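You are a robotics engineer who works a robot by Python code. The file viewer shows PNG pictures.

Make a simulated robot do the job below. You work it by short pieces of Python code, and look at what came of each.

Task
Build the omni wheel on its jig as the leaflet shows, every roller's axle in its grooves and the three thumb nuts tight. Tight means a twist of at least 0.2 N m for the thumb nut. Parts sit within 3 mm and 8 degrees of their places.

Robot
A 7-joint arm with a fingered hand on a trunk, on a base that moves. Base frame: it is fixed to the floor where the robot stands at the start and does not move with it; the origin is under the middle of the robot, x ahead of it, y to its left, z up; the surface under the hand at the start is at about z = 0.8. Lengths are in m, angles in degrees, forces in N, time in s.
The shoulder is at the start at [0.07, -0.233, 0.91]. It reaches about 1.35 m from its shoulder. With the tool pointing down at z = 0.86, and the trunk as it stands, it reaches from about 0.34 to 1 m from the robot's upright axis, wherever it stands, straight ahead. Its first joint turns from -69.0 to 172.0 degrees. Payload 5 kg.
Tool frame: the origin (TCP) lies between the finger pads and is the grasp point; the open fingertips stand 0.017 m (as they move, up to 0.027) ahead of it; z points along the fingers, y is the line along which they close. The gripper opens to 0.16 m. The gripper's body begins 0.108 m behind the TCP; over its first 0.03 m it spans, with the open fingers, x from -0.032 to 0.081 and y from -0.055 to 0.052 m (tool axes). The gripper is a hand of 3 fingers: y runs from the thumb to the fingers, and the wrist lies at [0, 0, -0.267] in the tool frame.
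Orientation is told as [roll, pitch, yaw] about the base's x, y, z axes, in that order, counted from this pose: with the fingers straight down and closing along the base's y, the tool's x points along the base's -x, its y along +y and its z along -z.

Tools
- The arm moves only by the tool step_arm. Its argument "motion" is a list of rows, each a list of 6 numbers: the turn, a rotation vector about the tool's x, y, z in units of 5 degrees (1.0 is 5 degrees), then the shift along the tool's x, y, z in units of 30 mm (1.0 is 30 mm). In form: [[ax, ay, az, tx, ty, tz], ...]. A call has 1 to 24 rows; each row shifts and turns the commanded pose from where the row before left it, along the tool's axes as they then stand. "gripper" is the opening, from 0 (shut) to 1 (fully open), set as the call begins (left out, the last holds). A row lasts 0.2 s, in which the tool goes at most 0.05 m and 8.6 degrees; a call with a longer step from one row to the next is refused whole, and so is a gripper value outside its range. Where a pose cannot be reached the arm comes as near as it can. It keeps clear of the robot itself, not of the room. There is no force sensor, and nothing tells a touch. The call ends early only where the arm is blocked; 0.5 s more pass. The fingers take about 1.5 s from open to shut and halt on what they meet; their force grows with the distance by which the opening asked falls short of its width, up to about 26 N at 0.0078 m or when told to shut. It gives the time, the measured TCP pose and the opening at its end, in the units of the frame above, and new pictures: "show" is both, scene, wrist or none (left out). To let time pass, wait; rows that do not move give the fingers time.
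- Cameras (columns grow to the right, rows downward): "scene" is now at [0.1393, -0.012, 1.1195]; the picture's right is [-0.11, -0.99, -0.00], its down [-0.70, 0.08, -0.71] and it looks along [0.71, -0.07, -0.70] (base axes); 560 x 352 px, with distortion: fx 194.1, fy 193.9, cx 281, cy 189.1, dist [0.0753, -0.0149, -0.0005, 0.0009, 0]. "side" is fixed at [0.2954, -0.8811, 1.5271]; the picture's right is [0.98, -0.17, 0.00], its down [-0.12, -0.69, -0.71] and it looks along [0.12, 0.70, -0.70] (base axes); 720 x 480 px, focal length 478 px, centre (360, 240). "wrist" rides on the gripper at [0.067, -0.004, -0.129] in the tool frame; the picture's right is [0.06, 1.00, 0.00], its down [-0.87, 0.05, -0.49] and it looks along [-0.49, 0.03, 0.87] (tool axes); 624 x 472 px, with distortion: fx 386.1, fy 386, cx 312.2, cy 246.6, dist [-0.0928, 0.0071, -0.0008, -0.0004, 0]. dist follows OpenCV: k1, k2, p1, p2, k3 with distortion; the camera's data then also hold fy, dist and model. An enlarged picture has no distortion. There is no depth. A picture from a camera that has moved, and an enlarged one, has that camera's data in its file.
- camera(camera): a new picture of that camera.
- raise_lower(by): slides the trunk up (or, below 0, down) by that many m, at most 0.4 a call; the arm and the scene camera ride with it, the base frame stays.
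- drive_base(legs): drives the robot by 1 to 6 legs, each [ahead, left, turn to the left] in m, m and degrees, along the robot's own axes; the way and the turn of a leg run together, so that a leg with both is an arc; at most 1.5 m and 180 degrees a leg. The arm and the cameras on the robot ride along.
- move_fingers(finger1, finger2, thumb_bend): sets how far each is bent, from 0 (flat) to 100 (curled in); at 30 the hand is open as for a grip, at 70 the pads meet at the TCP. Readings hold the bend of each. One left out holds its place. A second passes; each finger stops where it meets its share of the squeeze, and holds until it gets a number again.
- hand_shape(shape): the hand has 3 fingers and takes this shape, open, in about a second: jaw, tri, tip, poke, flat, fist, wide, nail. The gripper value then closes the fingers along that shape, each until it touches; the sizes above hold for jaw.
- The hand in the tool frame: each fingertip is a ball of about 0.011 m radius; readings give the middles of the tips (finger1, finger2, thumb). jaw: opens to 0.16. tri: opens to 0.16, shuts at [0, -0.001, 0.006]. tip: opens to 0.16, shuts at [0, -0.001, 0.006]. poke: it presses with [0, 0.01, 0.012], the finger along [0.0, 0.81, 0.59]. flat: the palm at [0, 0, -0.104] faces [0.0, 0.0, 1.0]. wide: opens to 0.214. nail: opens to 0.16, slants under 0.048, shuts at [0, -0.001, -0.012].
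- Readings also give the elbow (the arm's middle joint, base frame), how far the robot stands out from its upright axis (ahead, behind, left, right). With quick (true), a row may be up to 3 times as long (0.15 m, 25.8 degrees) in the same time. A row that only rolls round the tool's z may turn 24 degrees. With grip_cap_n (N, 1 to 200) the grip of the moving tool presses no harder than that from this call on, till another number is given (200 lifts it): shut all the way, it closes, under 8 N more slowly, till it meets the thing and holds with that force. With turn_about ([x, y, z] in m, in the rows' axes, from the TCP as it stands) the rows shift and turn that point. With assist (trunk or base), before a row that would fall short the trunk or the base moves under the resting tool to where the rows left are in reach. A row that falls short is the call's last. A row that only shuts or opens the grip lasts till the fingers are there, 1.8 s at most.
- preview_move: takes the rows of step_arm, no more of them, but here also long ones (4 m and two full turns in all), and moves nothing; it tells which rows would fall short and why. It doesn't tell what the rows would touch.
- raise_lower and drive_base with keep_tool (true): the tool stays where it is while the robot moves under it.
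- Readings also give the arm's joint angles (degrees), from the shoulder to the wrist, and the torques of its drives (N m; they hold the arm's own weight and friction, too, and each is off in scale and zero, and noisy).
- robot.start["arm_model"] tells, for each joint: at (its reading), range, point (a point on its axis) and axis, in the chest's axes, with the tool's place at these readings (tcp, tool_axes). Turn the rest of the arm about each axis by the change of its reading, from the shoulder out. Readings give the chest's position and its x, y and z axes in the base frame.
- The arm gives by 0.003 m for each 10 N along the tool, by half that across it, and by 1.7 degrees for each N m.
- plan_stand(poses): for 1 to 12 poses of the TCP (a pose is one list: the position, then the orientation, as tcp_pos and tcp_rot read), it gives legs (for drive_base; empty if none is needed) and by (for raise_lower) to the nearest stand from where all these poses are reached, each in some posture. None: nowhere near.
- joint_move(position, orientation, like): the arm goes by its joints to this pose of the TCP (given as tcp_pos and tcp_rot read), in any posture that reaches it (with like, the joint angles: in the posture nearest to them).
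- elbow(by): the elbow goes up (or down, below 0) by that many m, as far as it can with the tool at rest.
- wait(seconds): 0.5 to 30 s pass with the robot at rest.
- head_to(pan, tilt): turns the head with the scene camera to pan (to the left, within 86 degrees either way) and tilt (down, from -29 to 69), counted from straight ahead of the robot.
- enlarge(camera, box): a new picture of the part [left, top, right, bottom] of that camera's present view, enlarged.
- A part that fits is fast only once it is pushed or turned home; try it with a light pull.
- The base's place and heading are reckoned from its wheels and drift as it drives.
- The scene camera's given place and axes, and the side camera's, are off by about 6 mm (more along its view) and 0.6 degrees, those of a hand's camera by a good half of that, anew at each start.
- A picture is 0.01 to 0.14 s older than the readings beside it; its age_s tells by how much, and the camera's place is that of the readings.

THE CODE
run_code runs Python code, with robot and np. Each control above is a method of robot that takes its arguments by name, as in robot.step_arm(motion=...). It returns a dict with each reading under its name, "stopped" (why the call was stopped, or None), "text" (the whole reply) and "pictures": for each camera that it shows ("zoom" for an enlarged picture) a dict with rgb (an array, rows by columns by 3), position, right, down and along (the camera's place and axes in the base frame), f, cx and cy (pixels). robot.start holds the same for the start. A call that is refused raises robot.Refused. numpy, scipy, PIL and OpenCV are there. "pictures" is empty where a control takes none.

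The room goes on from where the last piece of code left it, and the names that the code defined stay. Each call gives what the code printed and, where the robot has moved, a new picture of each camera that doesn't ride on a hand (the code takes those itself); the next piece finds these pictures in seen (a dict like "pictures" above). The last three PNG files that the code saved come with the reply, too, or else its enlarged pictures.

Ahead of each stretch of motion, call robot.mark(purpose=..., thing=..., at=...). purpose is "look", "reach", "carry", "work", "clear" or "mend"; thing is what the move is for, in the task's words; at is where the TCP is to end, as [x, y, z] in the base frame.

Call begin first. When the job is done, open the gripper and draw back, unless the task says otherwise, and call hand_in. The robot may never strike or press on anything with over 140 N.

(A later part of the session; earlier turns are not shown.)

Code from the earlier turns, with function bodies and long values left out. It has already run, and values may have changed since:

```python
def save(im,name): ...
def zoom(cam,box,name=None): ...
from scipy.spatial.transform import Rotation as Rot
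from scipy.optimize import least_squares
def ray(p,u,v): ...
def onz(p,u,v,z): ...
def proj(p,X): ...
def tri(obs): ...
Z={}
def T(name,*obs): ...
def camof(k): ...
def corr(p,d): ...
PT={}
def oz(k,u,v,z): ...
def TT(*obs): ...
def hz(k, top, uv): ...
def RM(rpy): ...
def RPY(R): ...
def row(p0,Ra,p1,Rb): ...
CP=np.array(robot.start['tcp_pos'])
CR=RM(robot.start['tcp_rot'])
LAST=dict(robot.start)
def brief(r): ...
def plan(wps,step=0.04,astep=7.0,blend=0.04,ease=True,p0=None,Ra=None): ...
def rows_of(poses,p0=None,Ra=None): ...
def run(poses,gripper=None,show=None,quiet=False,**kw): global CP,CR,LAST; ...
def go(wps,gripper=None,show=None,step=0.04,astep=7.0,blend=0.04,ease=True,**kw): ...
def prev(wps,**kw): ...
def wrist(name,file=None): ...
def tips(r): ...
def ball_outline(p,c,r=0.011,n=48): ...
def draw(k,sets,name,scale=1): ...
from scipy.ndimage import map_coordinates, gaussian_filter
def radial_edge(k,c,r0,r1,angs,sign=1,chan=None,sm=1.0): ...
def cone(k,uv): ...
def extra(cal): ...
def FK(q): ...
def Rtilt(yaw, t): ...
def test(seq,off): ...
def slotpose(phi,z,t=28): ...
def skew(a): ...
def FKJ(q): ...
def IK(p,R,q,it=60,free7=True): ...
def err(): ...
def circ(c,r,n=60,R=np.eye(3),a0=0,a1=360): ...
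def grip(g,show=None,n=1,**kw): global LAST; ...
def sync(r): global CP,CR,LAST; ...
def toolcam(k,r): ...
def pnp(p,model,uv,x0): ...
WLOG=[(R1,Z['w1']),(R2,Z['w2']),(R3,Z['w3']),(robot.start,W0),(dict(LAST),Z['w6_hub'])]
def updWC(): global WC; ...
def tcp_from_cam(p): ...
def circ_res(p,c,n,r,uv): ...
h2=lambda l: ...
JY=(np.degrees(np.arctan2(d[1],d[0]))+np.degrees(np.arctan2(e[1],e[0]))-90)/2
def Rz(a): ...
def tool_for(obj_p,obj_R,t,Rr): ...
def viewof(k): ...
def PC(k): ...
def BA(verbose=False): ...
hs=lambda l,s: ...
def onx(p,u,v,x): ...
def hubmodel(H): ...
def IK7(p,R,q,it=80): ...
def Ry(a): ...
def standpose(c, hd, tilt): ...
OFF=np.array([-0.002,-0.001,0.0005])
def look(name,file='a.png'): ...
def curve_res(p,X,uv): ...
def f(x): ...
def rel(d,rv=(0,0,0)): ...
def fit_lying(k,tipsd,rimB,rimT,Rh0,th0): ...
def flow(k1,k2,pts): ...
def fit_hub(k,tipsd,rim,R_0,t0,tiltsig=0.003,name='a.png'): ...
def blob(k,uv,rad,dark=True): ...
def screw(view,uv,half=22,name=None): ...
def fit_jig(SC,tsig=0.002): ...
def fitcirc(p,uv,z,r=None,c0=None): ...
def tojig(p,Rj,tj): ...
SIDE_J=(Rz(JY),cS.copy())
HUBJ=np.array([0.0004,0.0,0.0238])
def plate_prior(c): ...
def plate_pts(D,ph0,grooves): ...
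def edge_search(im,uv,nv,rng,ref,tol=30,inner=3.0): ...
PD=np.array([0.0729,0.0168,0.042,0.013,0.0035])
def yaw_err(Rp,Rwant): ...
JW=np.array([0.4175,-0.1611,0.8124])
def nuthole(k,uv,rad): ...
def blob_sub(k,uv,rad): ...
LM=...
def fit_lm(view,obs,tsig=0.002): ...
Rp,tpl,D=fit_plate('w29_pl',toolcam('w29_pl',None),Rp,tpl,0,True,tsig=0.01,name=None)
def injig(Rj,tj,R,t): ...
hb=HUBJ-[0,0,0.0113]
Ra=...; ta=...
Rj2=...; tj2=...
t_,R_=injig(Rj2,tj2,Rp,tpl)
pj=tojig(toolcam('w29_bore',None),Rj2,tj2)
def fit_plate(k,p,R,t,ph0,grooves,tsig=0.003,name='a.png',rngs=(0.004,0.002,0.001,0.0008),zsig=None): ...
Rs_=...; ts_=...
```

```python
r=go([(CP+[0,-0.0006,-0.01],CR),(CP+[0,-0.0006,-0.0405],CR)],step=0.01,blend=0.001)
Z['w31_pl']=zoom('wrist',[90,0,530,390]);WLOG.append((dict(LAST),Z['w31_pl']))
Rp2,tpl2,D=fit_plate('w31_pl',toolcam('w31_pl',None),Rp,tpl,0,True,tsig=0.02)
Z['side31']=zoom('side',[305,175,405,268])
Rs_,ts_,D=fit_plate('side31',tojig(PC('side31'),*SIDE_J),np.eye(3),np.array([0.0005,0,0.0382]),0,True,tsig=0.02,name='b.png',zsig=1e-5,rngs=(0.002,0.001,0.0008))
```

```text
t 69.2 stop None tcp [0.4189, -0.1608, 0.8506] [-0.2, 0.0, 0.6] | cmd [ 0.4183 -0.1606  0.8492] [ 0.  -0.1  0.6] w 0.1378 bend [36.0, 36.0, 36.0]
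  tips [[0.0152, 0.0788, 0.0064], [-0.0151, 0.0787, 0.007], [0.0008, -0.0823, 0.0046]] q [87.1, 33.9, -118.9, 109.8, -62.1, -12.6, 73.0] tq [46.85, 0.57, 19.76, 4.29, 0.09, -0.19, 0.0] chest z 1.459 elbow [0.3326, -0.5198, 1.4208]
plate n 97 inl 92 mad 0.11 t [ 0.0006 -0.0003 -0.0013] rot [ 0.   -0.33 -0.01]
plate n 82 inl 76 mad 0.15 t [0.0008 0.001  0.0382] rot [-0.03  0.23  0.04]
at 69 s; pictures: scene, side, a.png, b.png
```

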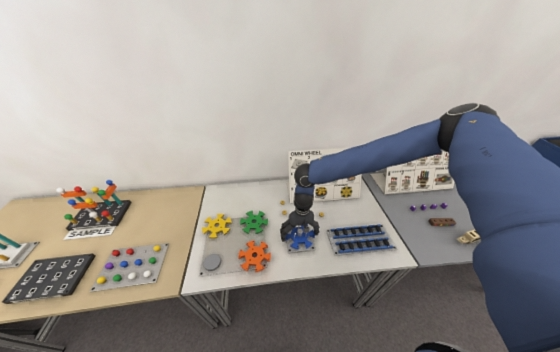

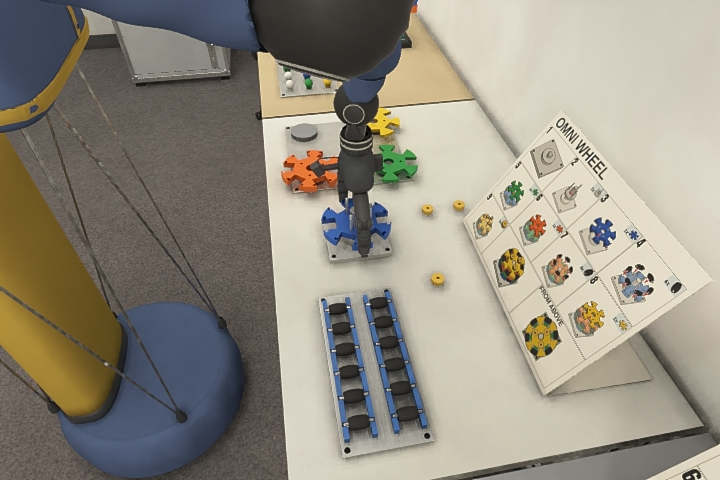

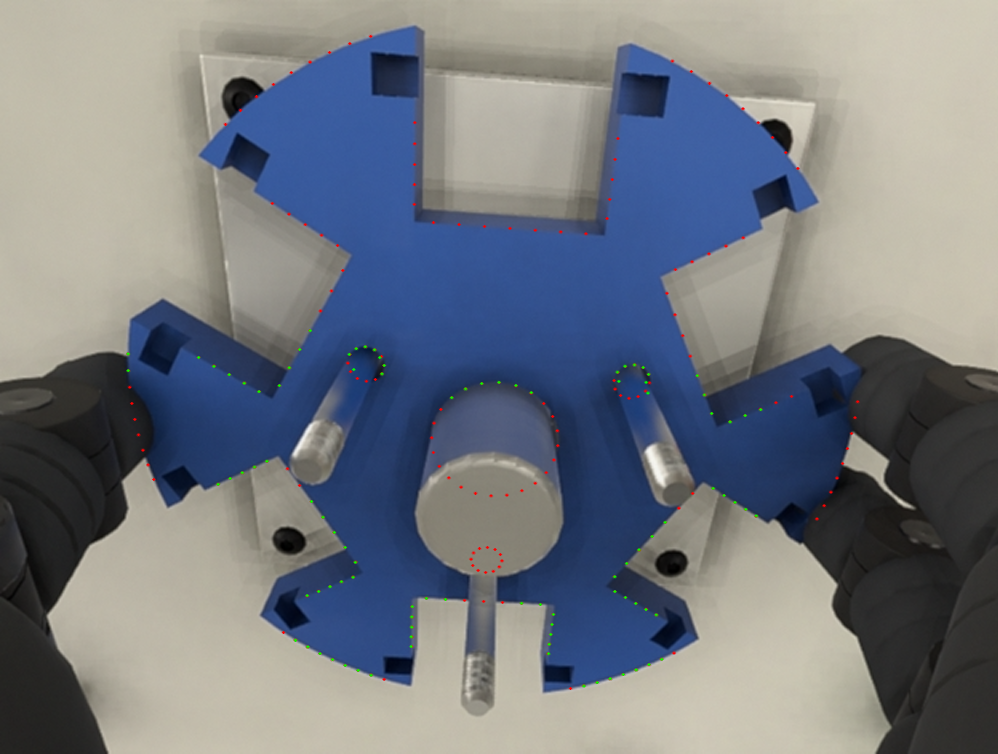

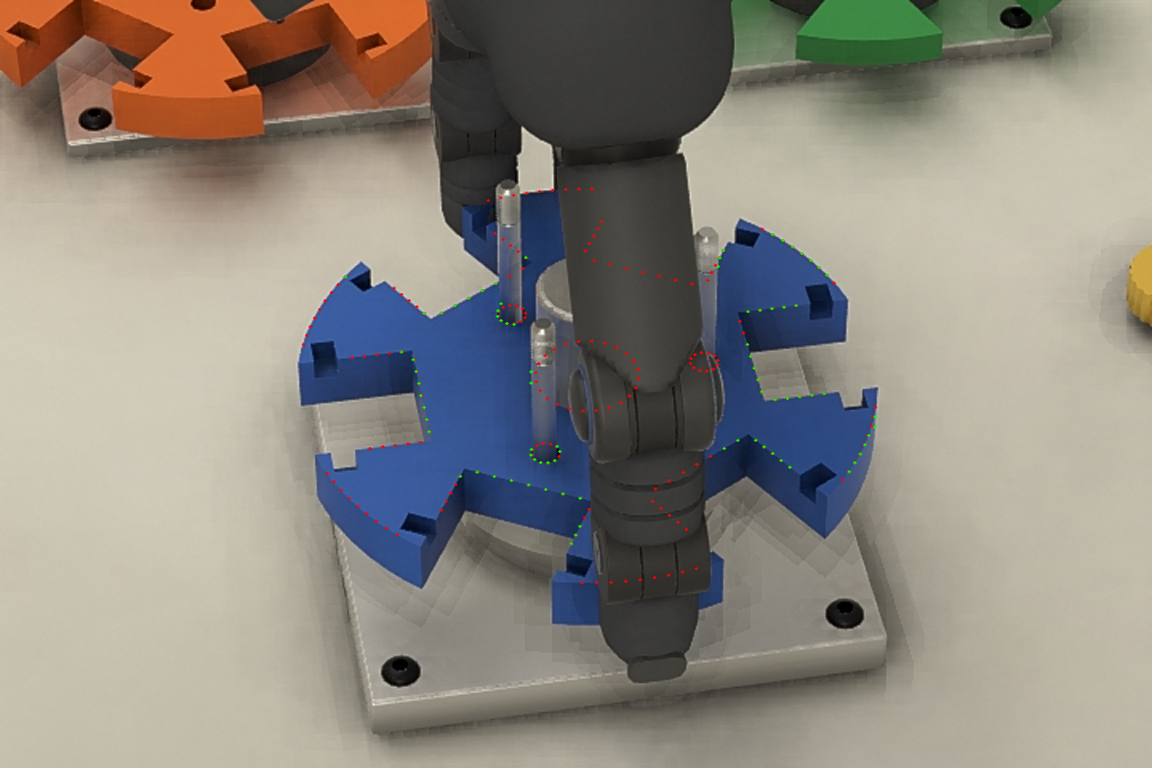

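```python
def intool(k,kw):
    tp,tR=tcp_from_cam(Z[kw]);return tojig(PC(k),tR,tp)
T18=np.array([[0.0149,0.0259,0.0059],[-0.015,0.0261,0.0065],[0.0002,-0.0275,0.005]])
p=intool('side18','w18')
draw('side18',[ball_outline(p,T18[1],0.0102),ball_outline(p,T18[2],0.0118),ball_outline(p,T18[0],0.0102)],'a.png',2)
T6=np.array([[0.0147,0.0386,0.0061],[-0.0146,0.0365,0.0058],[-0.0002,-0.0376,0.0042]])
p=intool('scene6','w6_hub')
draw('scene6',[ball_outline(p,T6[0],0.0102),ball_outline(p,T6[2],0.0118)],'b.png',2)
p=intool('side6','w6_hub')
draw('side6',[ball_outline(p,T6[2],0.0118)],'c.png',1.5)
```

```text
at 69 s; pictures: a.png, b.png, c.png
```

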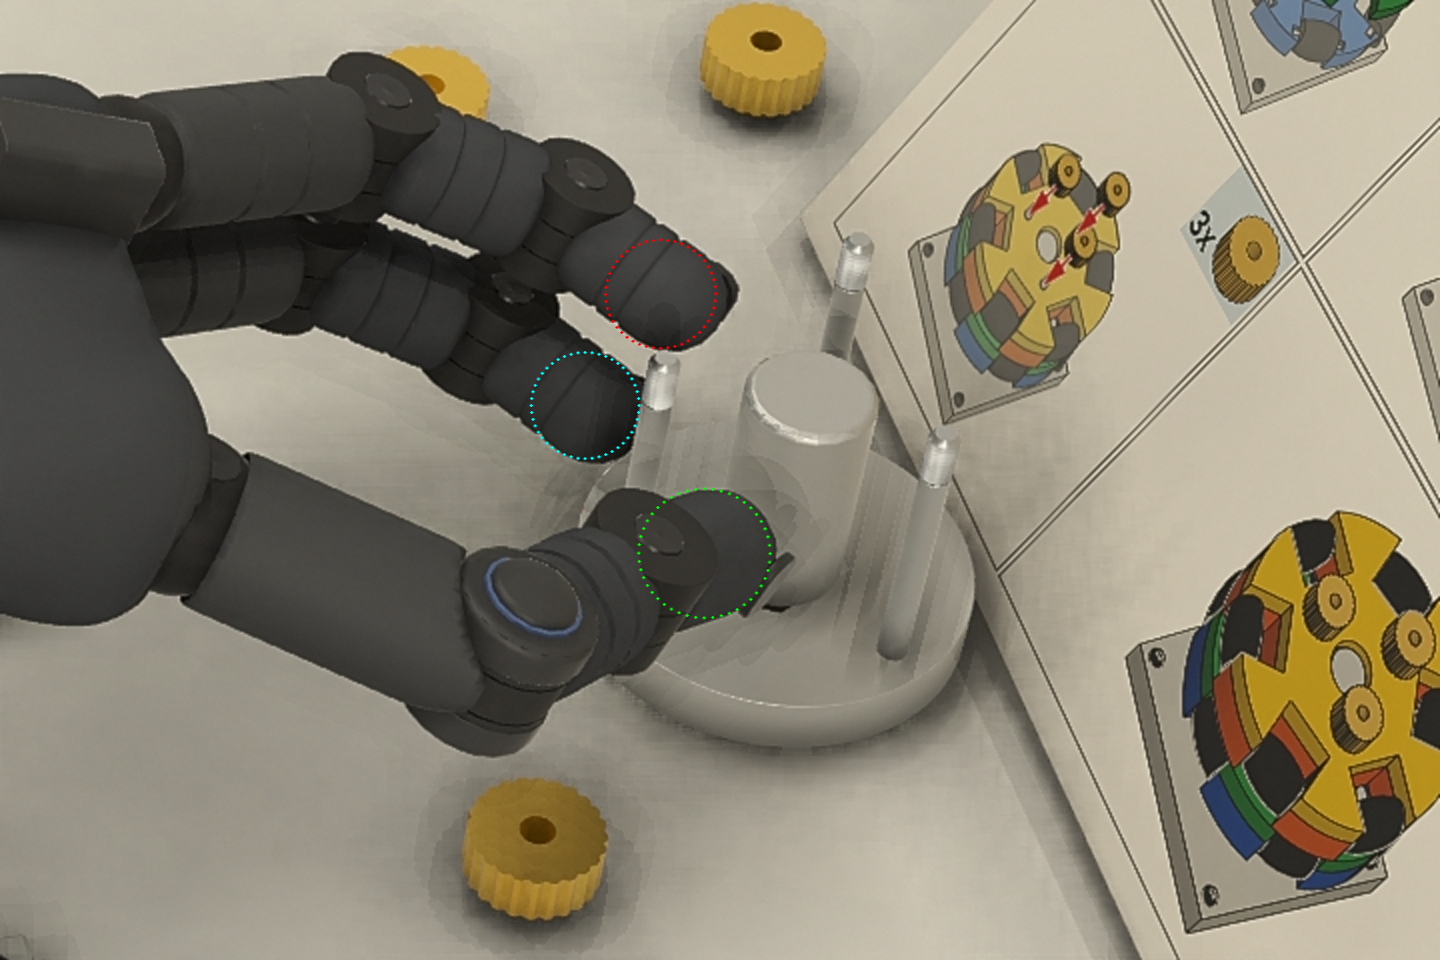

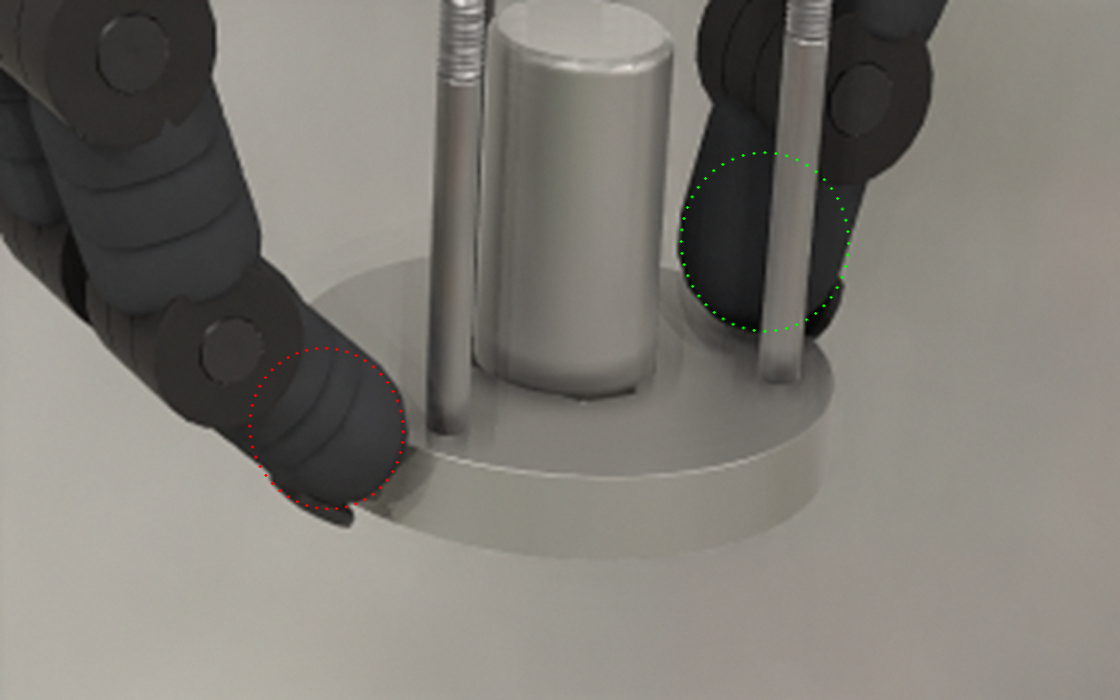

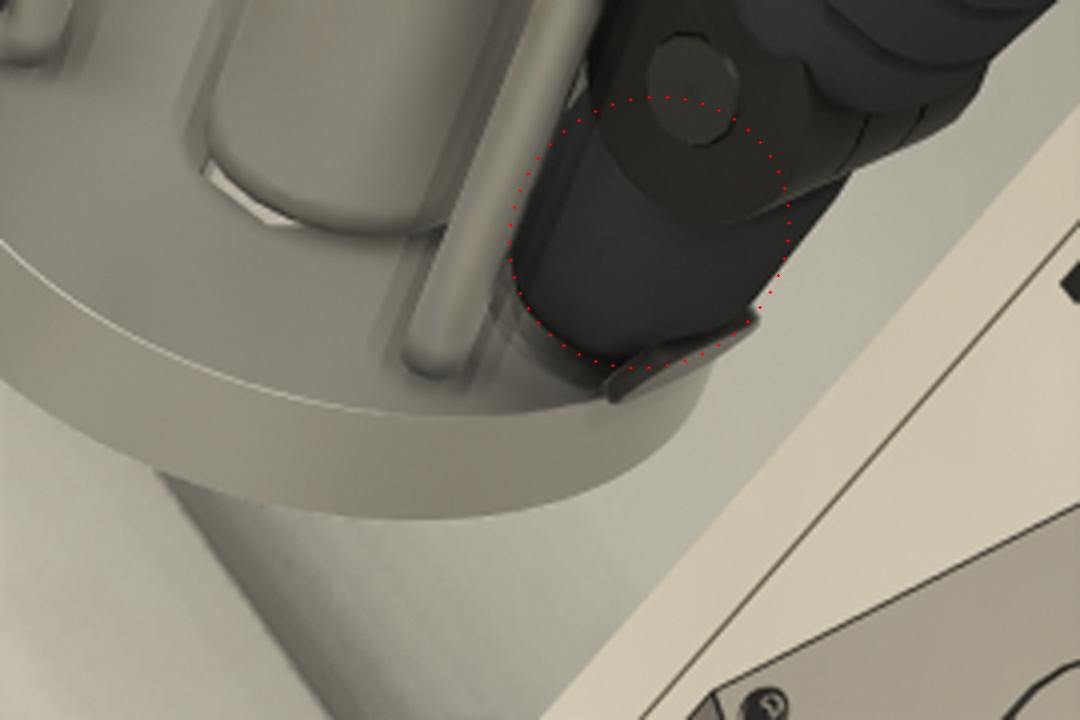

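```python
robot.mark(purpose='clear',thing='blue plate',at=[0.415,-0.175,0.925])
r=run([(CP,CR),(CP,CR)]+plan([(CP+[0,0,0.045],CR),(CP+[-0.004,-0.012,0.075],CR)],step=0.03),gripper=1.0)
look('w32')
Z['w32_pl']=zoom('wrist',[160,10,500,310])
def edge_search(im,uv,nv,rng,ref,tol=30,inner=3.0):
    s=np.arange(-rng-inner,rng+4,0.25);U=uv[:,None,:]+s[None,:,None]*nv[:,None,:]
    pr=np.stack([map_coordinates(im[...,c],[U[...,1],U[...,0]],order=1,mode='constant',cval=-999) for c in range(3)],-1)
    out=np.full(len(uv),np.nan)
    for i in range(len(uv)):
        c0=pr[i,:6].mean(0)
        if pr[i].min()<0 or np.linalg.norm(c0/c0.sum()-ref/ref.sum())>0.07 or not 0.75<c0.sum()/ref.sum()<1.55: continue
        d=np.linalg.norm(pr[i]-c0,axis=1);j=np.nonzero(d>14)[0]
        if not len(j) or j[0]<5 or j[0]>len(s)-12: continue
        j=j[0];g=np.linalg.norm(np.gradient(pr[i],axis=0),axis=1);a,b=max(0,j-6),min(len(s),j+12)
        m=a+g[a:b].argmax();w=g[max(0,m-4):m+5]**2;out[i]=(s[max(0,m-4):m+5]*w).sum()/w.sum()
    return out
tp,tR=tcp_from_cam(Z['w32'])
Rp,tpl,D=fit_plate('w32_pl',toolcam('w32_pl',None),tR.T@Rz(JY),tR.T@(JW+[0.0005,0,0.0385]-tp),0,True,name='b.png')
print(tp+tR@tpl)
Z['side32']=zoom('side',[305,175,405,268])
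Rs_,ts_,D=fit_plate('side32',tojig(PC('side32'),*SIDE_J),np.eye(3),np.array([0.0005,0,0.0382]),0,True,tsig=0.02,name='c.png',zsig=1e-5,rngs=(0.002,0.001,0.0008))
```

```text
t 71.7 stop None tcp [0.4145, -0.1735, 0.9237] [0.1, -0.3, 0.7] | cmd [ 0.4143 -0.1726  0.9242] [ 0.  -0.1  0.6] w 0.1601 bend [30.0, 30.0, 30.0]
  tips [[0.0143, 0.0901, 0.006], [-0.0145, 0.0911, 0.0075], [-0.0001, -0.0928, 0.0051]] q [92.3, 37.0, -116.7, 115.3, -66.3, -9.4, 75.4] tq [45.52, -2.24, 18.63, 1.5, -0.08, -0.1, -0.01] chest z 1.4612 elbow [0.3164, -0.545, 1.462]
plate n 173 inl 166 mad 0.08 t [-0.0036  0.0125  0.073 ] rot [ 0.04 -0.15 -0.04]
[ 0.418  -0.16    0.8518]
plate n 133 inl 121 mad 0.18 t [0.0007 0.0009 0.0382] rot [0.19 0.07 0.07]
at 72 s; pictures: scene, side, a.png, b.png, c.png
```

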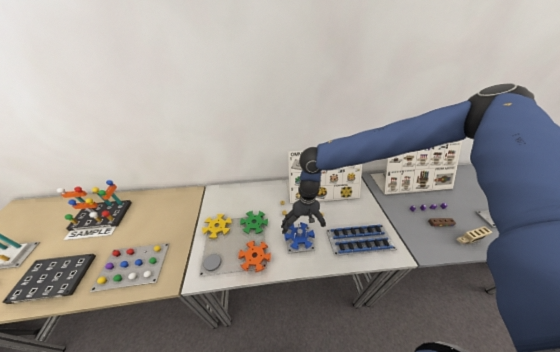

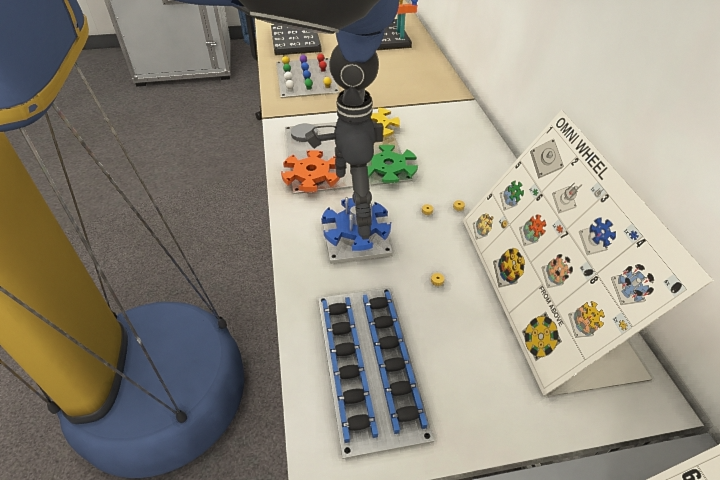

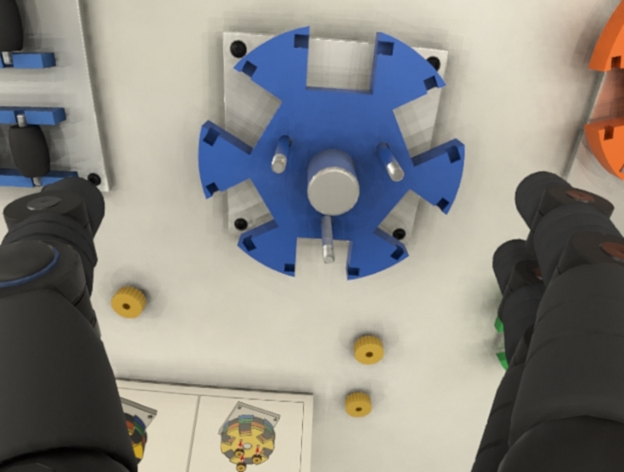

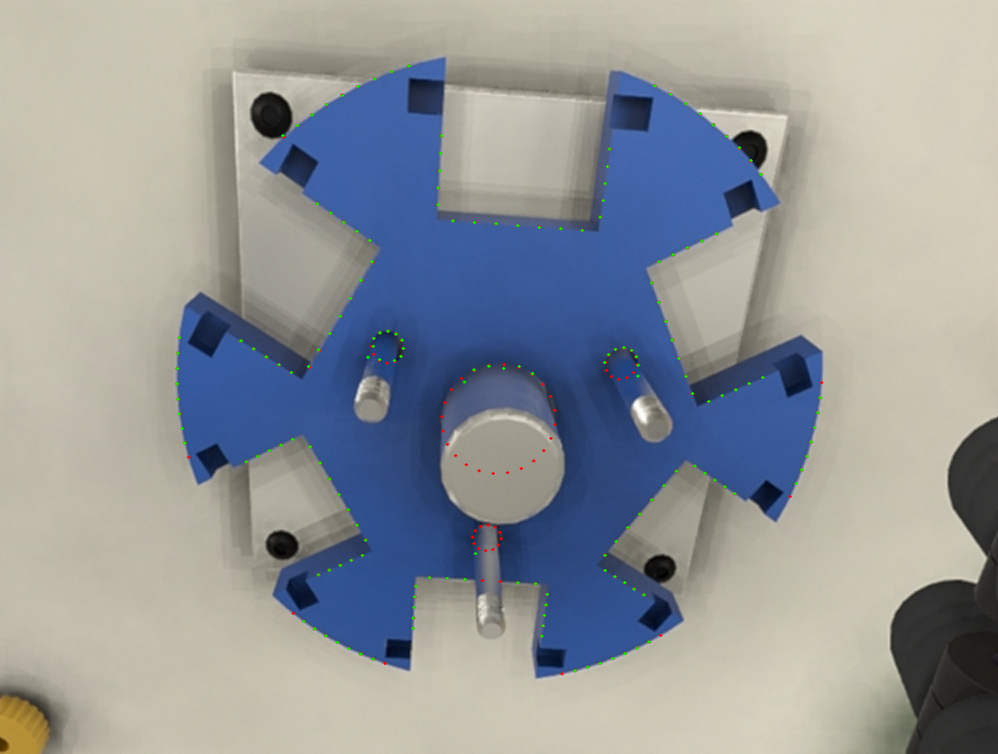

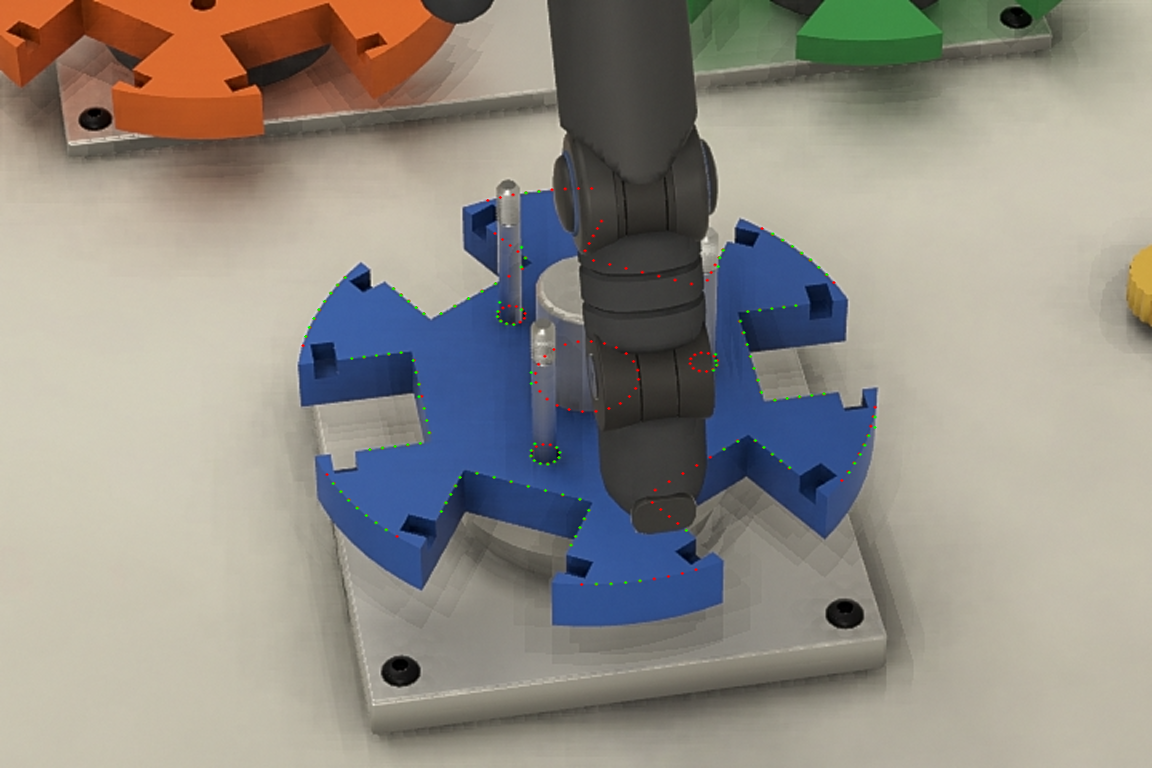

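```python
RY=0.35
def roller_prior(rowi,i):
    base=(PT['a1'] if rowi==0 else PT['a7'])+OFF*[1,1,0]
    return base+Rz(RY)@[0.0228,-0.0431*i,0]
print([roller_prior(0,i) for i in (0,5)],PT['a6'],PT['a12'])
TAU=21;GR_t=np.array([0,0.0012,0.0142])
c=roller_prior(0,5);Rg=RM([TAU,0,RY]);pg=c-Rg@GR_t
robot.mark(purpose='reach',thing='roller',at=[float(v) for v in pg])
wp=[([0.37,-0.47,0.92],RM([14,0,RY])),(pg+[0,0,0.035],Rg)]
prev(wp+[(pg,Rg)])
r=go(wp,gripper=0.028/0.16,step=0.045,blend=0.08)
look('w33')
Z['w33_r']=zoom('wrist',[200,90,420,300],'b.png')
Z['side33']=zoom('side',[325,370,415,450],'c.png')
```

```text
[array([ 0.3505, -0.3544,  0.8197]), array([ 0.3518, -0.5699,  0.8197])] [ 0.3314 -0.5688  0.8197] [ 0.4075 -0.5684  0.8197]
13 every row is in reach
fingertips at the last pose, as now bent (base frame): [[0.337, -0.49, 0.861], [0.367, -0.489, 0.86], [0.354, -0.662, 0.796]]
t 74.4 stop None tcp [0.3534, -0.5766, 0.8692] [21.1, 0.0, 0.4] | cmd [ 0.3518 -0.5761  0.8675] [21.   0.   0.4] w 0.0306 bend [64.0, 64.0, 62.0]
  tips [[0.0151, 0.0235, 0.0063], [-0.0153, 0.0232, 0.0057], [0.0, -0.0269, 0.0038]] q [92.3, 78.0, -124.5, 99.0, -51.0, 15.1, 19.7] tq [24.73, -0.83, 19.52, 1.19, 0.29, 0.35, 0.21] chest z 1.4585 elbow [-0.005, -0.7767, 1.4433]
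at 74 s; pictures: scene, side, a.png, b.png, c.png
```

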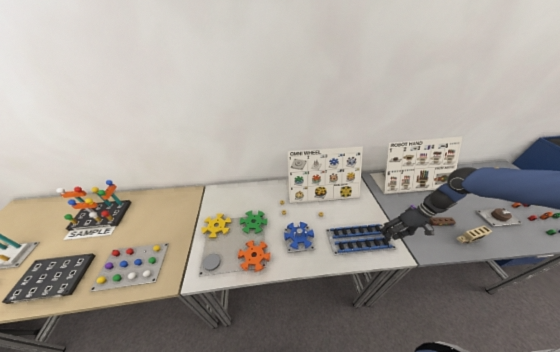

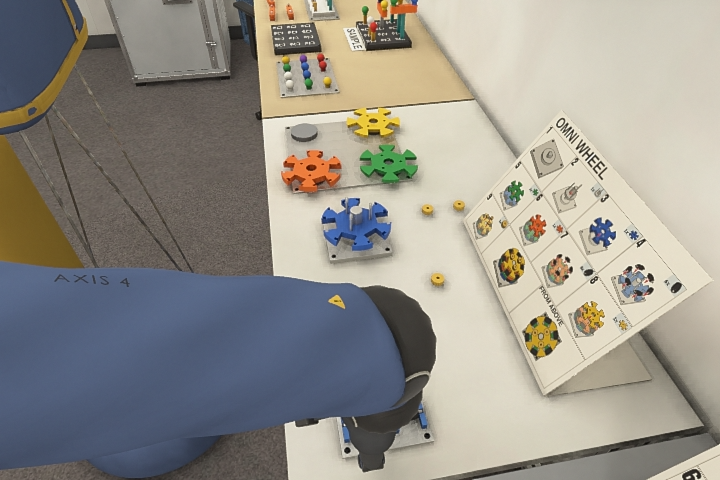

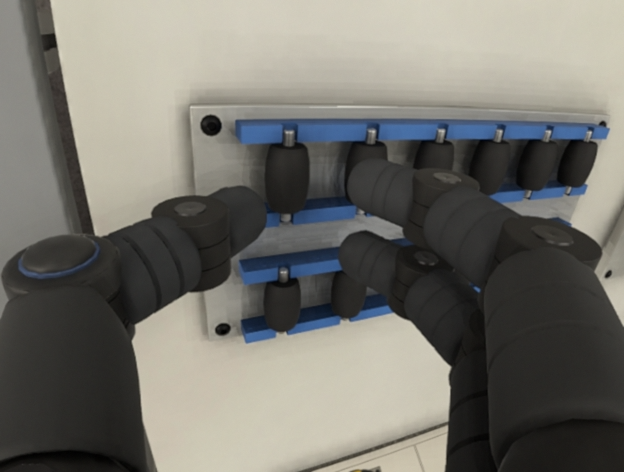

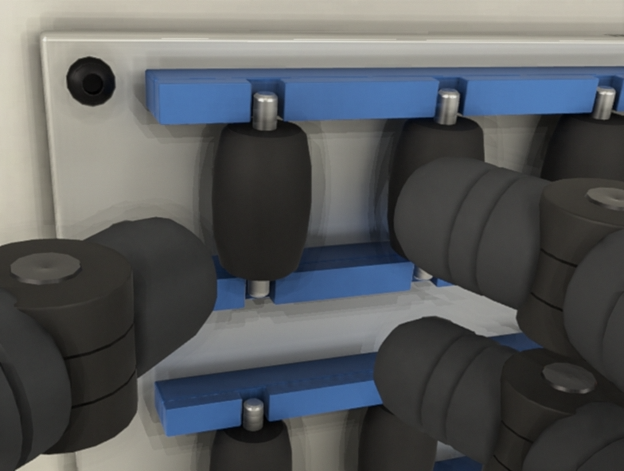

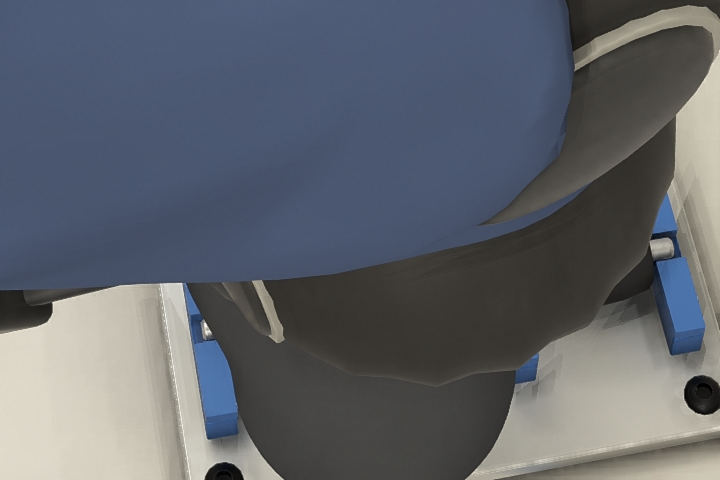

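```python
Z['w33_z']=zoom('wrist',[225,105,335,235],'a.png')
draw('w33_r',[],'b.png',2)
draw('side_r2',[],'c.png',2)
```

```text
at 74 s; pictures: a.png, b.png, c.png
```

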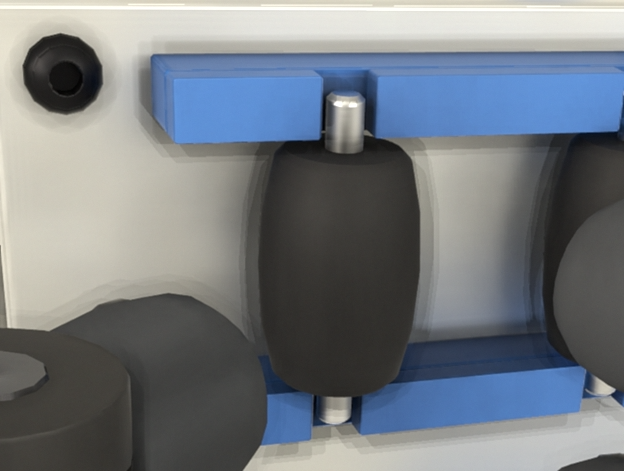

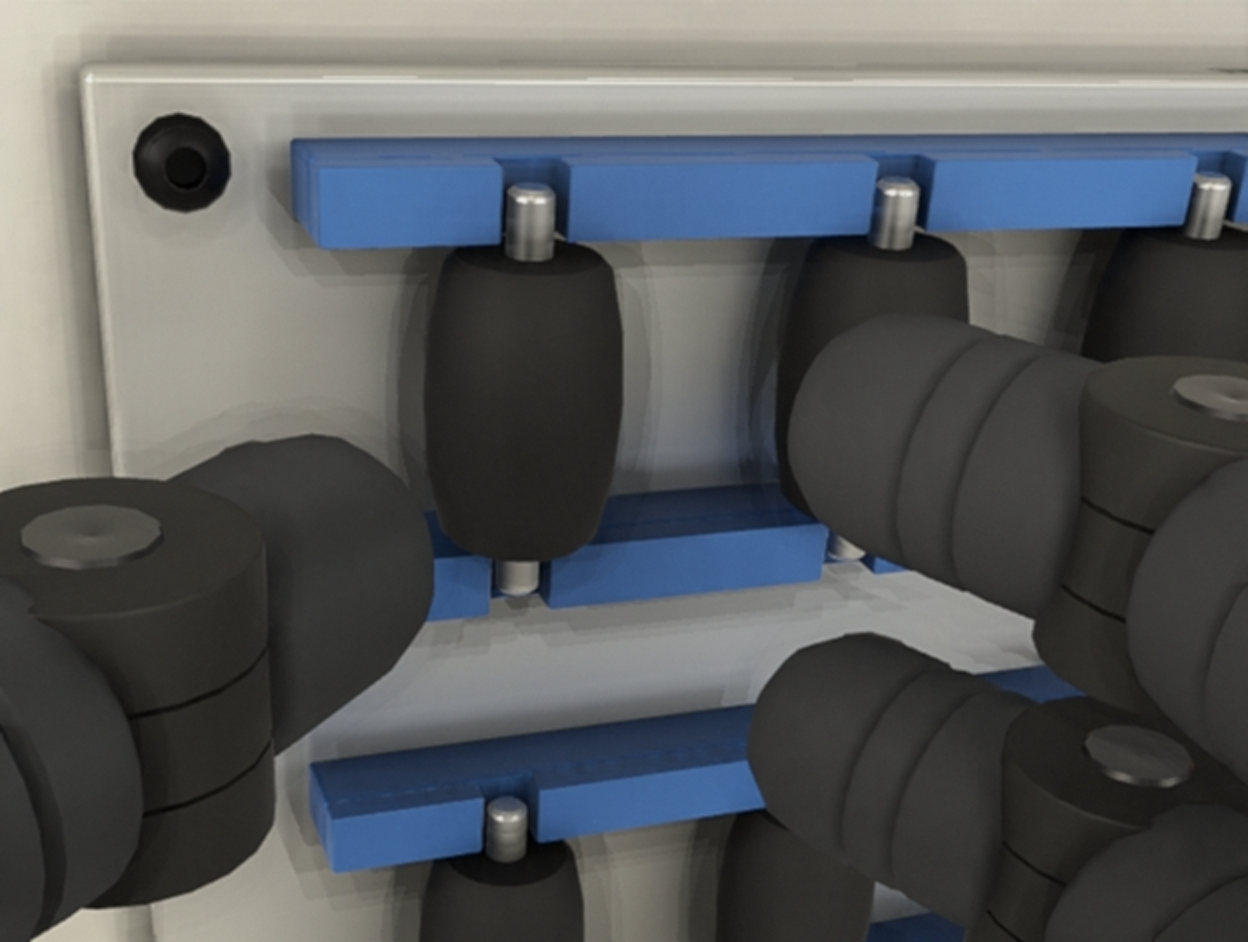

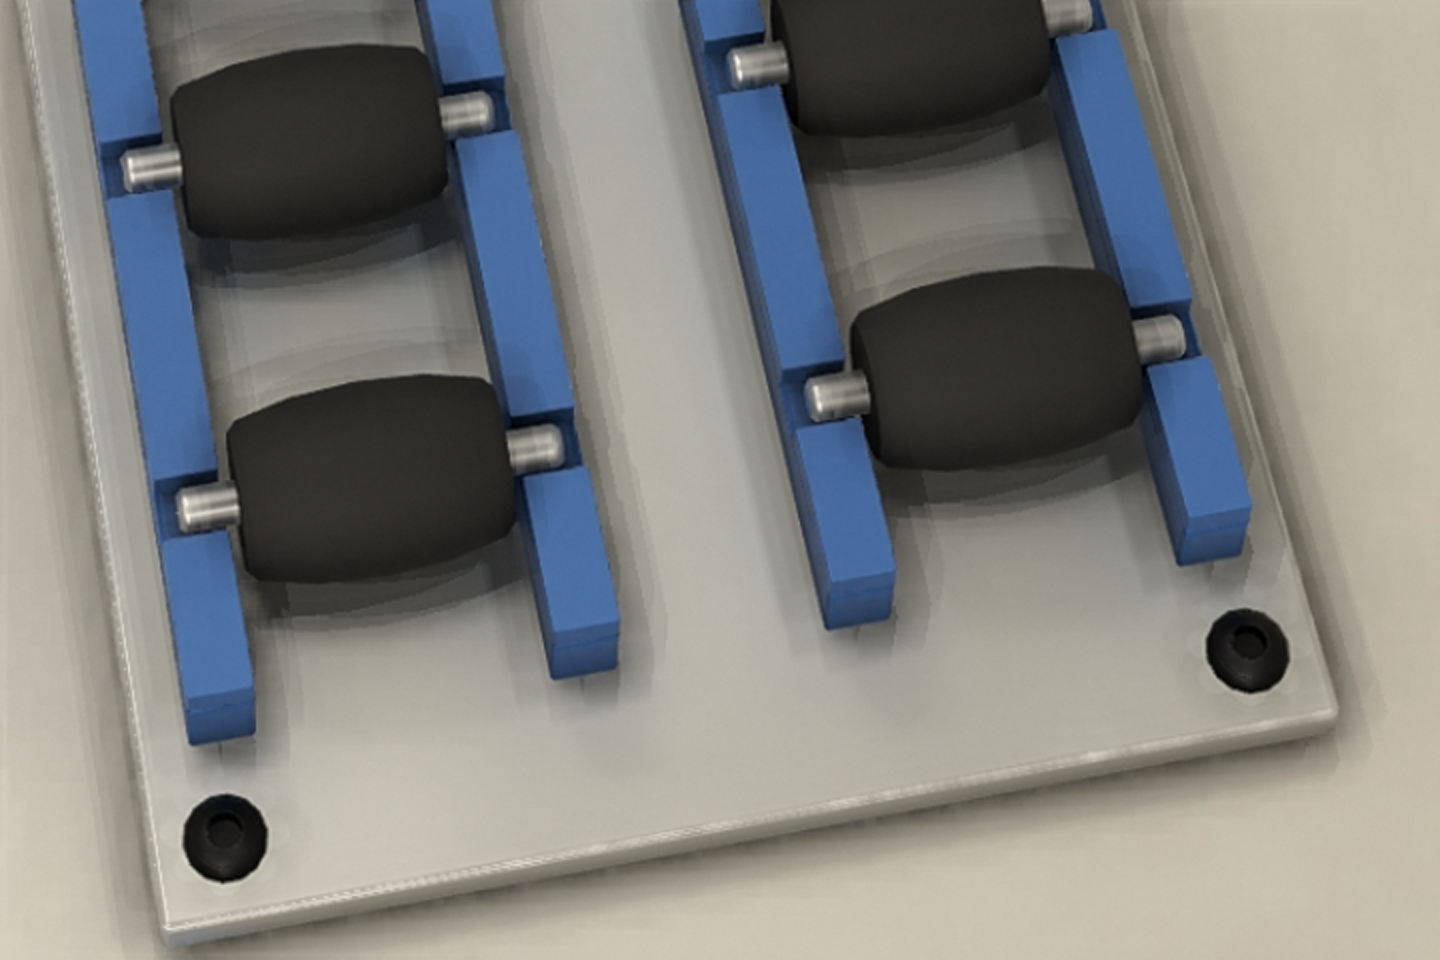

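```python
# rack frame: origin over the last notch pair of the near row, at rail-top height
def RK(D,rail,side,yk,i=0,lev=0):
    gi,go_,nw,pitch,le,hb,hn,xb=D
    x={0:-1,1:1,2:-1,3:1}[rail]*(gi if side=='i' else go_)+(xb if rail>1 else 0)
    y={'end':-le,'n-':-nw,'n+':nw}[yk]+i*pitch
    return [x,y,[0,-hn,-hb][lev]]
oS=[((0,'o','end'),(188,699)),((0,'i','end'),(254,690)),((0,'o','n-'),(160,540)),((0,'i','n-'),(226,532)),((0,'o','n+'),(152,481)),((0,'i','n+'),(217,472)),((0,'o','n-',1),(107,198)),((0,'i','n-',1),(169,190)),((0,'o','end',0,2),(191,745)),((0,'i','end',0,2),(255,736)),((0,'o','end',0,1),(189,712)),((1,'i','end',0,1),(554,645)),
((1,'i','end'),(554,633)),((1,'o','end'),(617,624)),((1,'i','n-'),(523,476)),((1,'o','n-'),(585,467)),((1,'i','n+'),(511,417)),((1,'o','n+'),(572,408)),((1,'i','end',0,2),(553,679)),((2,'o','end'),(832,581)),((2,'i','end'),(893,573)),((2,'o','n-'),(796,428)),((2,'i','n-'),(859,419)),((2,'o','n+'),(784,370)),((2,'i','n+'),(843,361)),((3,'i','end'),(1186,518)),((3,'o','end'),(1249,509)),((3,'o','n-'),(1211,357))]
oW=[((0,'o','end'),(318,166)),((0,'i','end'),(322,248)),((0,'o','n-'),(502,164)),((0,'i','n-'),(502,245)),((0,'o','n+'),(568,164)),((0,'i','n+'),(567,241)),((0,'o','n-',1),(872,160)),((0,'i','n-',1),(871,236)),((0,'o','n+',1),(932,160)),((0,'i','n+',1),(928,231)),((0,'o','n-',2),(1195,156)),((0,'i','n-',2),(1188,226)),((0,'o','end',0,2),(293,141)),((1,'i','n-'),(491,559)),((1,'o','n-'),(489,614)),((1,'i','n+'),(552,555)),((1,'o','n+'),(550,608)),((1,'i','n-',1),(824,531)),((1,'o','n-',1),(821,581)),((2,'o','end'),(331,826)),((2,'i','end'),(335,871)),((2,'o','n-'),(483,807)),((2,'i','n-'),(482,851)),((2,'o','n+'),(538,800)),((2,'i','n+'),(537,842)),((2,'o','end',0,2),(311,764))]
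pS=PC('side_r2');pW=toolcam('w33_r',None);tp,tR=tcp_from_cam(Z['w33'])
def f(x):
    D=x[:8];Rs=Rz(x[8]*57.3);ts=np.r_[x[9:11],0.8197];Rw=tR.T@Rz(RY)@Rot.from_rotvec(x[11:14]).as_matrix();tw=x[14:17]
    a=proj(pS,np.array([RK(D,*k) for k,_ in oS])@Rs.T+ts)-h2([u for _,u in oS])
    b=proj(pW,np.array([RK(D,*k) for k,_ in oW])@Rw.T+tw)-h2([u for _,u in oW])
    return np.r_[a.ravel(),b.ravel(),x[11:13]/0.004]
s=least_squares(f,np.r_[0.0175,0.0255,0.0035,0.0431,0.0215,0.013,0.003,0.076,0.006,0.354,-0.569,0,0,0,tR.T@(c-tp)],x_scale=0.001);print(s.fun.round(1),'\n',s.x[:8],s.x[8:],np.degrees(s.x[11:14]))
RD=s.x[:8].copy();Rw=tR.T@Rz(RY)@Rot.from_rotvec(s.x[11:14]).as_matrix();tw=s.x[14:17].copy();print('world',tp+tR@tw)
pw=tojig(toolcam('w33_z',None),Rw,tw);ps=tojig(pS,Rz(s.x[8]*57.3),np.r_[s.x[9:11],0.8197])
print('near tip',tri([(pw,345,95),(ps,*h2([(179,511)])[0])]))
for uv in [(327,130),(363,130),(260,260),(420,240),(280,143),(407,148)]: print(uv,onz(pw,*uv,-0.001))
for uv in h2([(179,511),(238,502),(508,450),(565,444),(357,379),(385,574),(232,425),(252,579),(208,483),(212,528)]): print(uv,onz(ps,*uv,-0.001))
```

```text
[-0.4 -0.2 -1.3 -1.5  1.2  0.6 -0.2 -0.9  0.5  0.4 -0.6 -0.6  0.9  1.7  0.2  0.6 -0.7  0.4 -1.  -0.8 -0.6 -0.2 -0.1  0.3  0.2 -0.2  0.4 -1.4  0.1  0.8  0.3
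 -0.2  0.2  1.   0.7  0.1 -0.5  0.6 -0.   0.8  0.8 -0.9  0.   0.7 -0.7 -0.2 -0.8  0.7  0.3 -0.1  1.7  0.1  1.  -0.9 -1.5 -0.2  0.1  1.8 -1.1 -0.5  0.4  1.7
 -0.8 -1.5  1.3  1.3 -0.  -0.4  2.9  1.6 -1.3 -2.   1.7  1.2 -1.5 -0.2  1.4  1.7 -2.3 -1.3 -0.9 -0.6 -0.1 -0.9 -0.   1.2 -0.3 -1.7 -0.7  1.1  2.1 -2.6 -0.2
  0.2  0.6 -1.  -0.9  2.3  0.1 -2.4 -0.1  0.8  0.7 -2.9 -0.1  1.1 -0.9  1.2  0.7 -1.1] 
 [0.0178 0.0253 0.0036 0.0428 0.0223 0.0134 0.0036 0.0762] [ 0.0054  0.3535 -0.5681  0.0029 -0.0046 -0.0038  0.0007 -0.0101  0.0465] [ 0.1658 -0.2608 -0.2183]
world [ 0.3518 -0.5708  0.8202]
near tip (array([-0.0229, -0.0002, -0.0008]), [0.0001, 0.0001])
(327, 130) [-0.0185 -0.0025 -0.001 ]
(363, 130) [-0.0184  0.0024 -0.001 ]
(260, 260) [-0.0017 -0.0111 -0.001 ]
(420, 240) [-0.0032  0.0114 -0.001 ]
(280, 143) [-0.017  -0.0086 -0.001 ]
(407, 148) [-0.0159  0.0086 -0.001 ]
[ 89.25 255.25] [-0.0228  0.     -0.001 ]
[118.75 250.75] [-0.0158 -0.0001 -0.001 ]
[253.75 224.75] [ 0.0168  0.0004 -0.001 ]
[282.25 221.75] [ 0.0236 -0.0001 -0.001 ]
[178.25 189.25] [ 0.0007  0.0122 -0.001 ]
[192.25 286.75] [-0.0002 -0.0117 -0.001 ]
[115.75 212.25] [-0.015   0.0092 -0.001 ]
[125.75 289.25] [-0.0157 -0.0095 -0.001 ]
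[103.75 241.25] [-0.0189  0.0028 -0.001 ]
[105.75 263.75] [-0.0193 -0.0027 -0.001 ]
at 74 s; pictures: none, as the robot has not moved
```

```python
TAU=20;GR_t=np.array([0,0.0012,0.0144])
def toward(Rw,tw,obj_in,Rwant,twant):
    """new commanded pose so that the frame (Rw,tw) seen in the tool gets orientation Rwant and its point obj_in lands on twant"""
    X=Rw@obj_in+tw;dR=Rw@Rwant.T
    return CP+CR@(X-dR@twant),CR@dR
pg,Rg=toward(Rw,tw,np.array([0.0003,0,-0.001]),RM([TAU,0,0]).T,GR_t);print(pg,RPY(Rg))
r=go([(pg+[0,0,0.016],Rg),(pg,Rg)],step=0.012,blend=0.005)
look('w34')
Z['w34_r']=zoom('wrist',[210,110,420,310],'b.png')
```

```text
[ 0.3513 -0.5749  0.8326] [20.1334 -0.3269 -0.0746]
t 75.7 stop None tcp [0.3517, -0.5761, 0.8342] [20.4, -0.4, 0.0] | cmd [ 0.3513 -0.5749  0.8326] [20.1 -0.3 -0.1] w 0.0279 bend [63.0, 63.0, 63.0]
  tips [[0.0151, 0.0235, 0.0063], [-0.0141, 0.024, 0.0058], [0.0001, -0.0261, 0.0049]] q [87.5, 76.8, -123.0, 97.7, -47.6, 13.6, 19.9] tq [26.23, 0.48, 19.67, 2.03, 0.43, 0.08, -0.1] chest z 1.4566 elbow [0.0081, -0.7731, 1.4311]
at 76 s; pictures: scene, side, a.png, b.png
```

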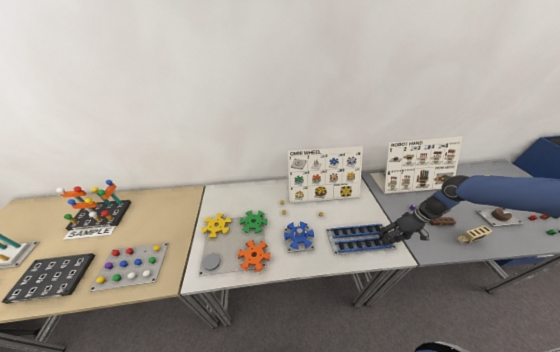

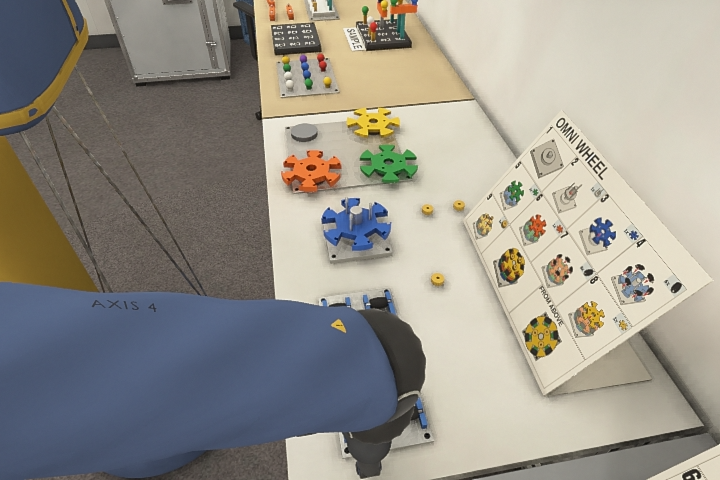

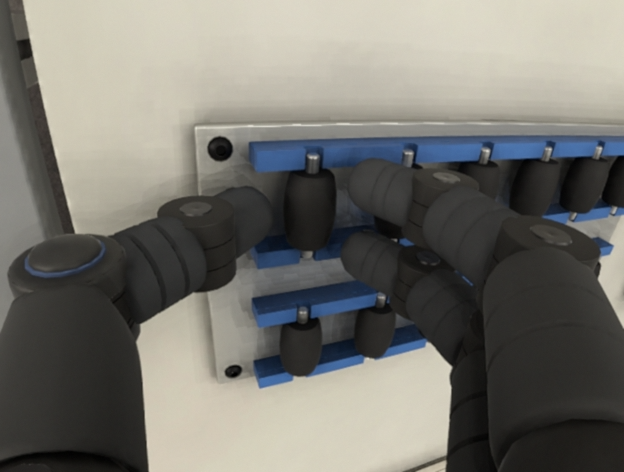

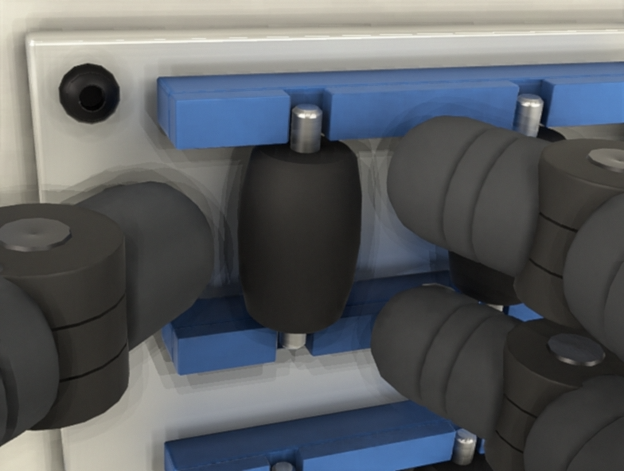

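```python
def fit_edges(k,p,R,t,P,N,Q,rngs,tsig=0.003,name=None,ysig=0.02,label='fit'):
    im=gaussian_filter(Z[k]['rgb'].astype(float),(0.6,0.6,0));R_0=R.copy();x=np.r_[0,0,0,t];Hh,Ww=im.shape[:2]
    for rng in rngs:
        R=R_0@Rot.from_rotvec(x[:3]).as_matrix();t=x[3:6]
        X=P@R.T+t;uv=proj(p,X)
        tv=proj(p,X+np.cross([0,0,1],N)@R.T*1e-4)-uv;nv=np.c_[tv[:,1],-tv[:,0]];nv/=np.linalg.norm(nv,axis=1)[:,None]
        nv*=np.sign(((proj(p,X+N@R.T*1e-4)-uv)*nv).sum(1))[:,None]
        q=proj(p,Q@R.T+t);C=np.array([map_coordinates(im[...,c],[q[:,1],q[:,0]],order=1) for c in range(3)]).T
        sat=C.max(1)-C.min(1);ref=np.median(C[sat>0.7*sat.max()],axis=0)
        sc=p['f']/np.linalg.norm(t-p['position']);o=edge_search(im,uv,nv,max(2.5,rng*sc),ref);ok=~np.isnan(o);E=uv+nv*o[:,None]
        def f(y):
            e=((proj(p,P[ok]@(R_0@Rot.from_rotvec(y[:3]).as_matrix()).T+y[3:6])-E[ok])*nv[ok]).sum(1)
            return np.r_[e/0.7,y[:2]/tsig,y[2]/ysig]
        s=least_squares(f,x,x_scale=0.001,loss='cauchy',f_scale=max(1.5,rng*sc/3));x=s.x
    R=R_0@Rot.from_rotvec(x[:3]).as_matrix();t=x[3:6];e=s.fun[:ok.sum()]*0.7
    print(label,'n',ok.sum(),'inl',(np.abs(e)<1.3).sum(),'mad',np.median(np.abs(e)).round(2),'t',t,'rot',np.degrees(x[:3]).round(2))
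    if name: draw(k,[proj(p,P@R.T+t),E[ok]],name,1.5)
    return R,t,(np.abs(e)<1.3).sum()
def rack_pts(rowi,j):
    """outline of the rail tops, origin over notch j (0 = far end) of row rowi"""
    gi,go_,nw,pitch,le,hb,hn,xb=RD;P=[];N=[];Q=[]
    ys=[(-le,-nw)]+[(i*pitch+nw,(i+1)*pitch-nw) for i in range(5)]+[(5*pitch+nw,5*pitch+le)]
    for xc in (0,xb):
        for x0,x1 in ((xc-go_,xc-gi),(xc+gi,xc+go_)):
            for y0,y1 in ys:
                if abs((y0+y1)/2-j*pitch)>0.11: continue
                for y in np.arange(y0+0.003,y1-0.002,0.003): P+=[(x0,y,0),(x1,y,0)];N+=[(-1,0,0),(1,0,0)];Q.append(((x0+x1)/2,y,0))
                for xx in np.linspace(x0+0.0015,x1-0.0015,4): P+=[(xx,y0,0),(xx,y1,0)];N+=[(0,-1,0),(0,1,0)]
    o=np.array([xb*rowi,j*pitch,0]);return np.array(P)-o,np.array(N,float),np.array(Q)-o
Rw0=RM([TAU,0,0]).T
Rw,tw,n=fit_edges('w34_r',toolcam('w34_r',None),Rw0,GR_t+Rw0@[0,0,0.001],*rack_pts(0,0),(0.002,0.001,0.0007),name='a.png')
print('tips in rack frame',(np.array(LAST['fingertips'])-tw)@Rw)
```

```text
fit n 78 inl 67 mad 0.32 t [-0.0003  0.0011  0.0143] rot [-0.03  0.29  0.2 ]
tips in rack frame [[-0.0154  0.0184  0.0152]
 [ 0.0138  0.0186  0.0159]
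 [-0.0005 -0.0288 -0.0004]]
at 76 s; pictures: a.png
```

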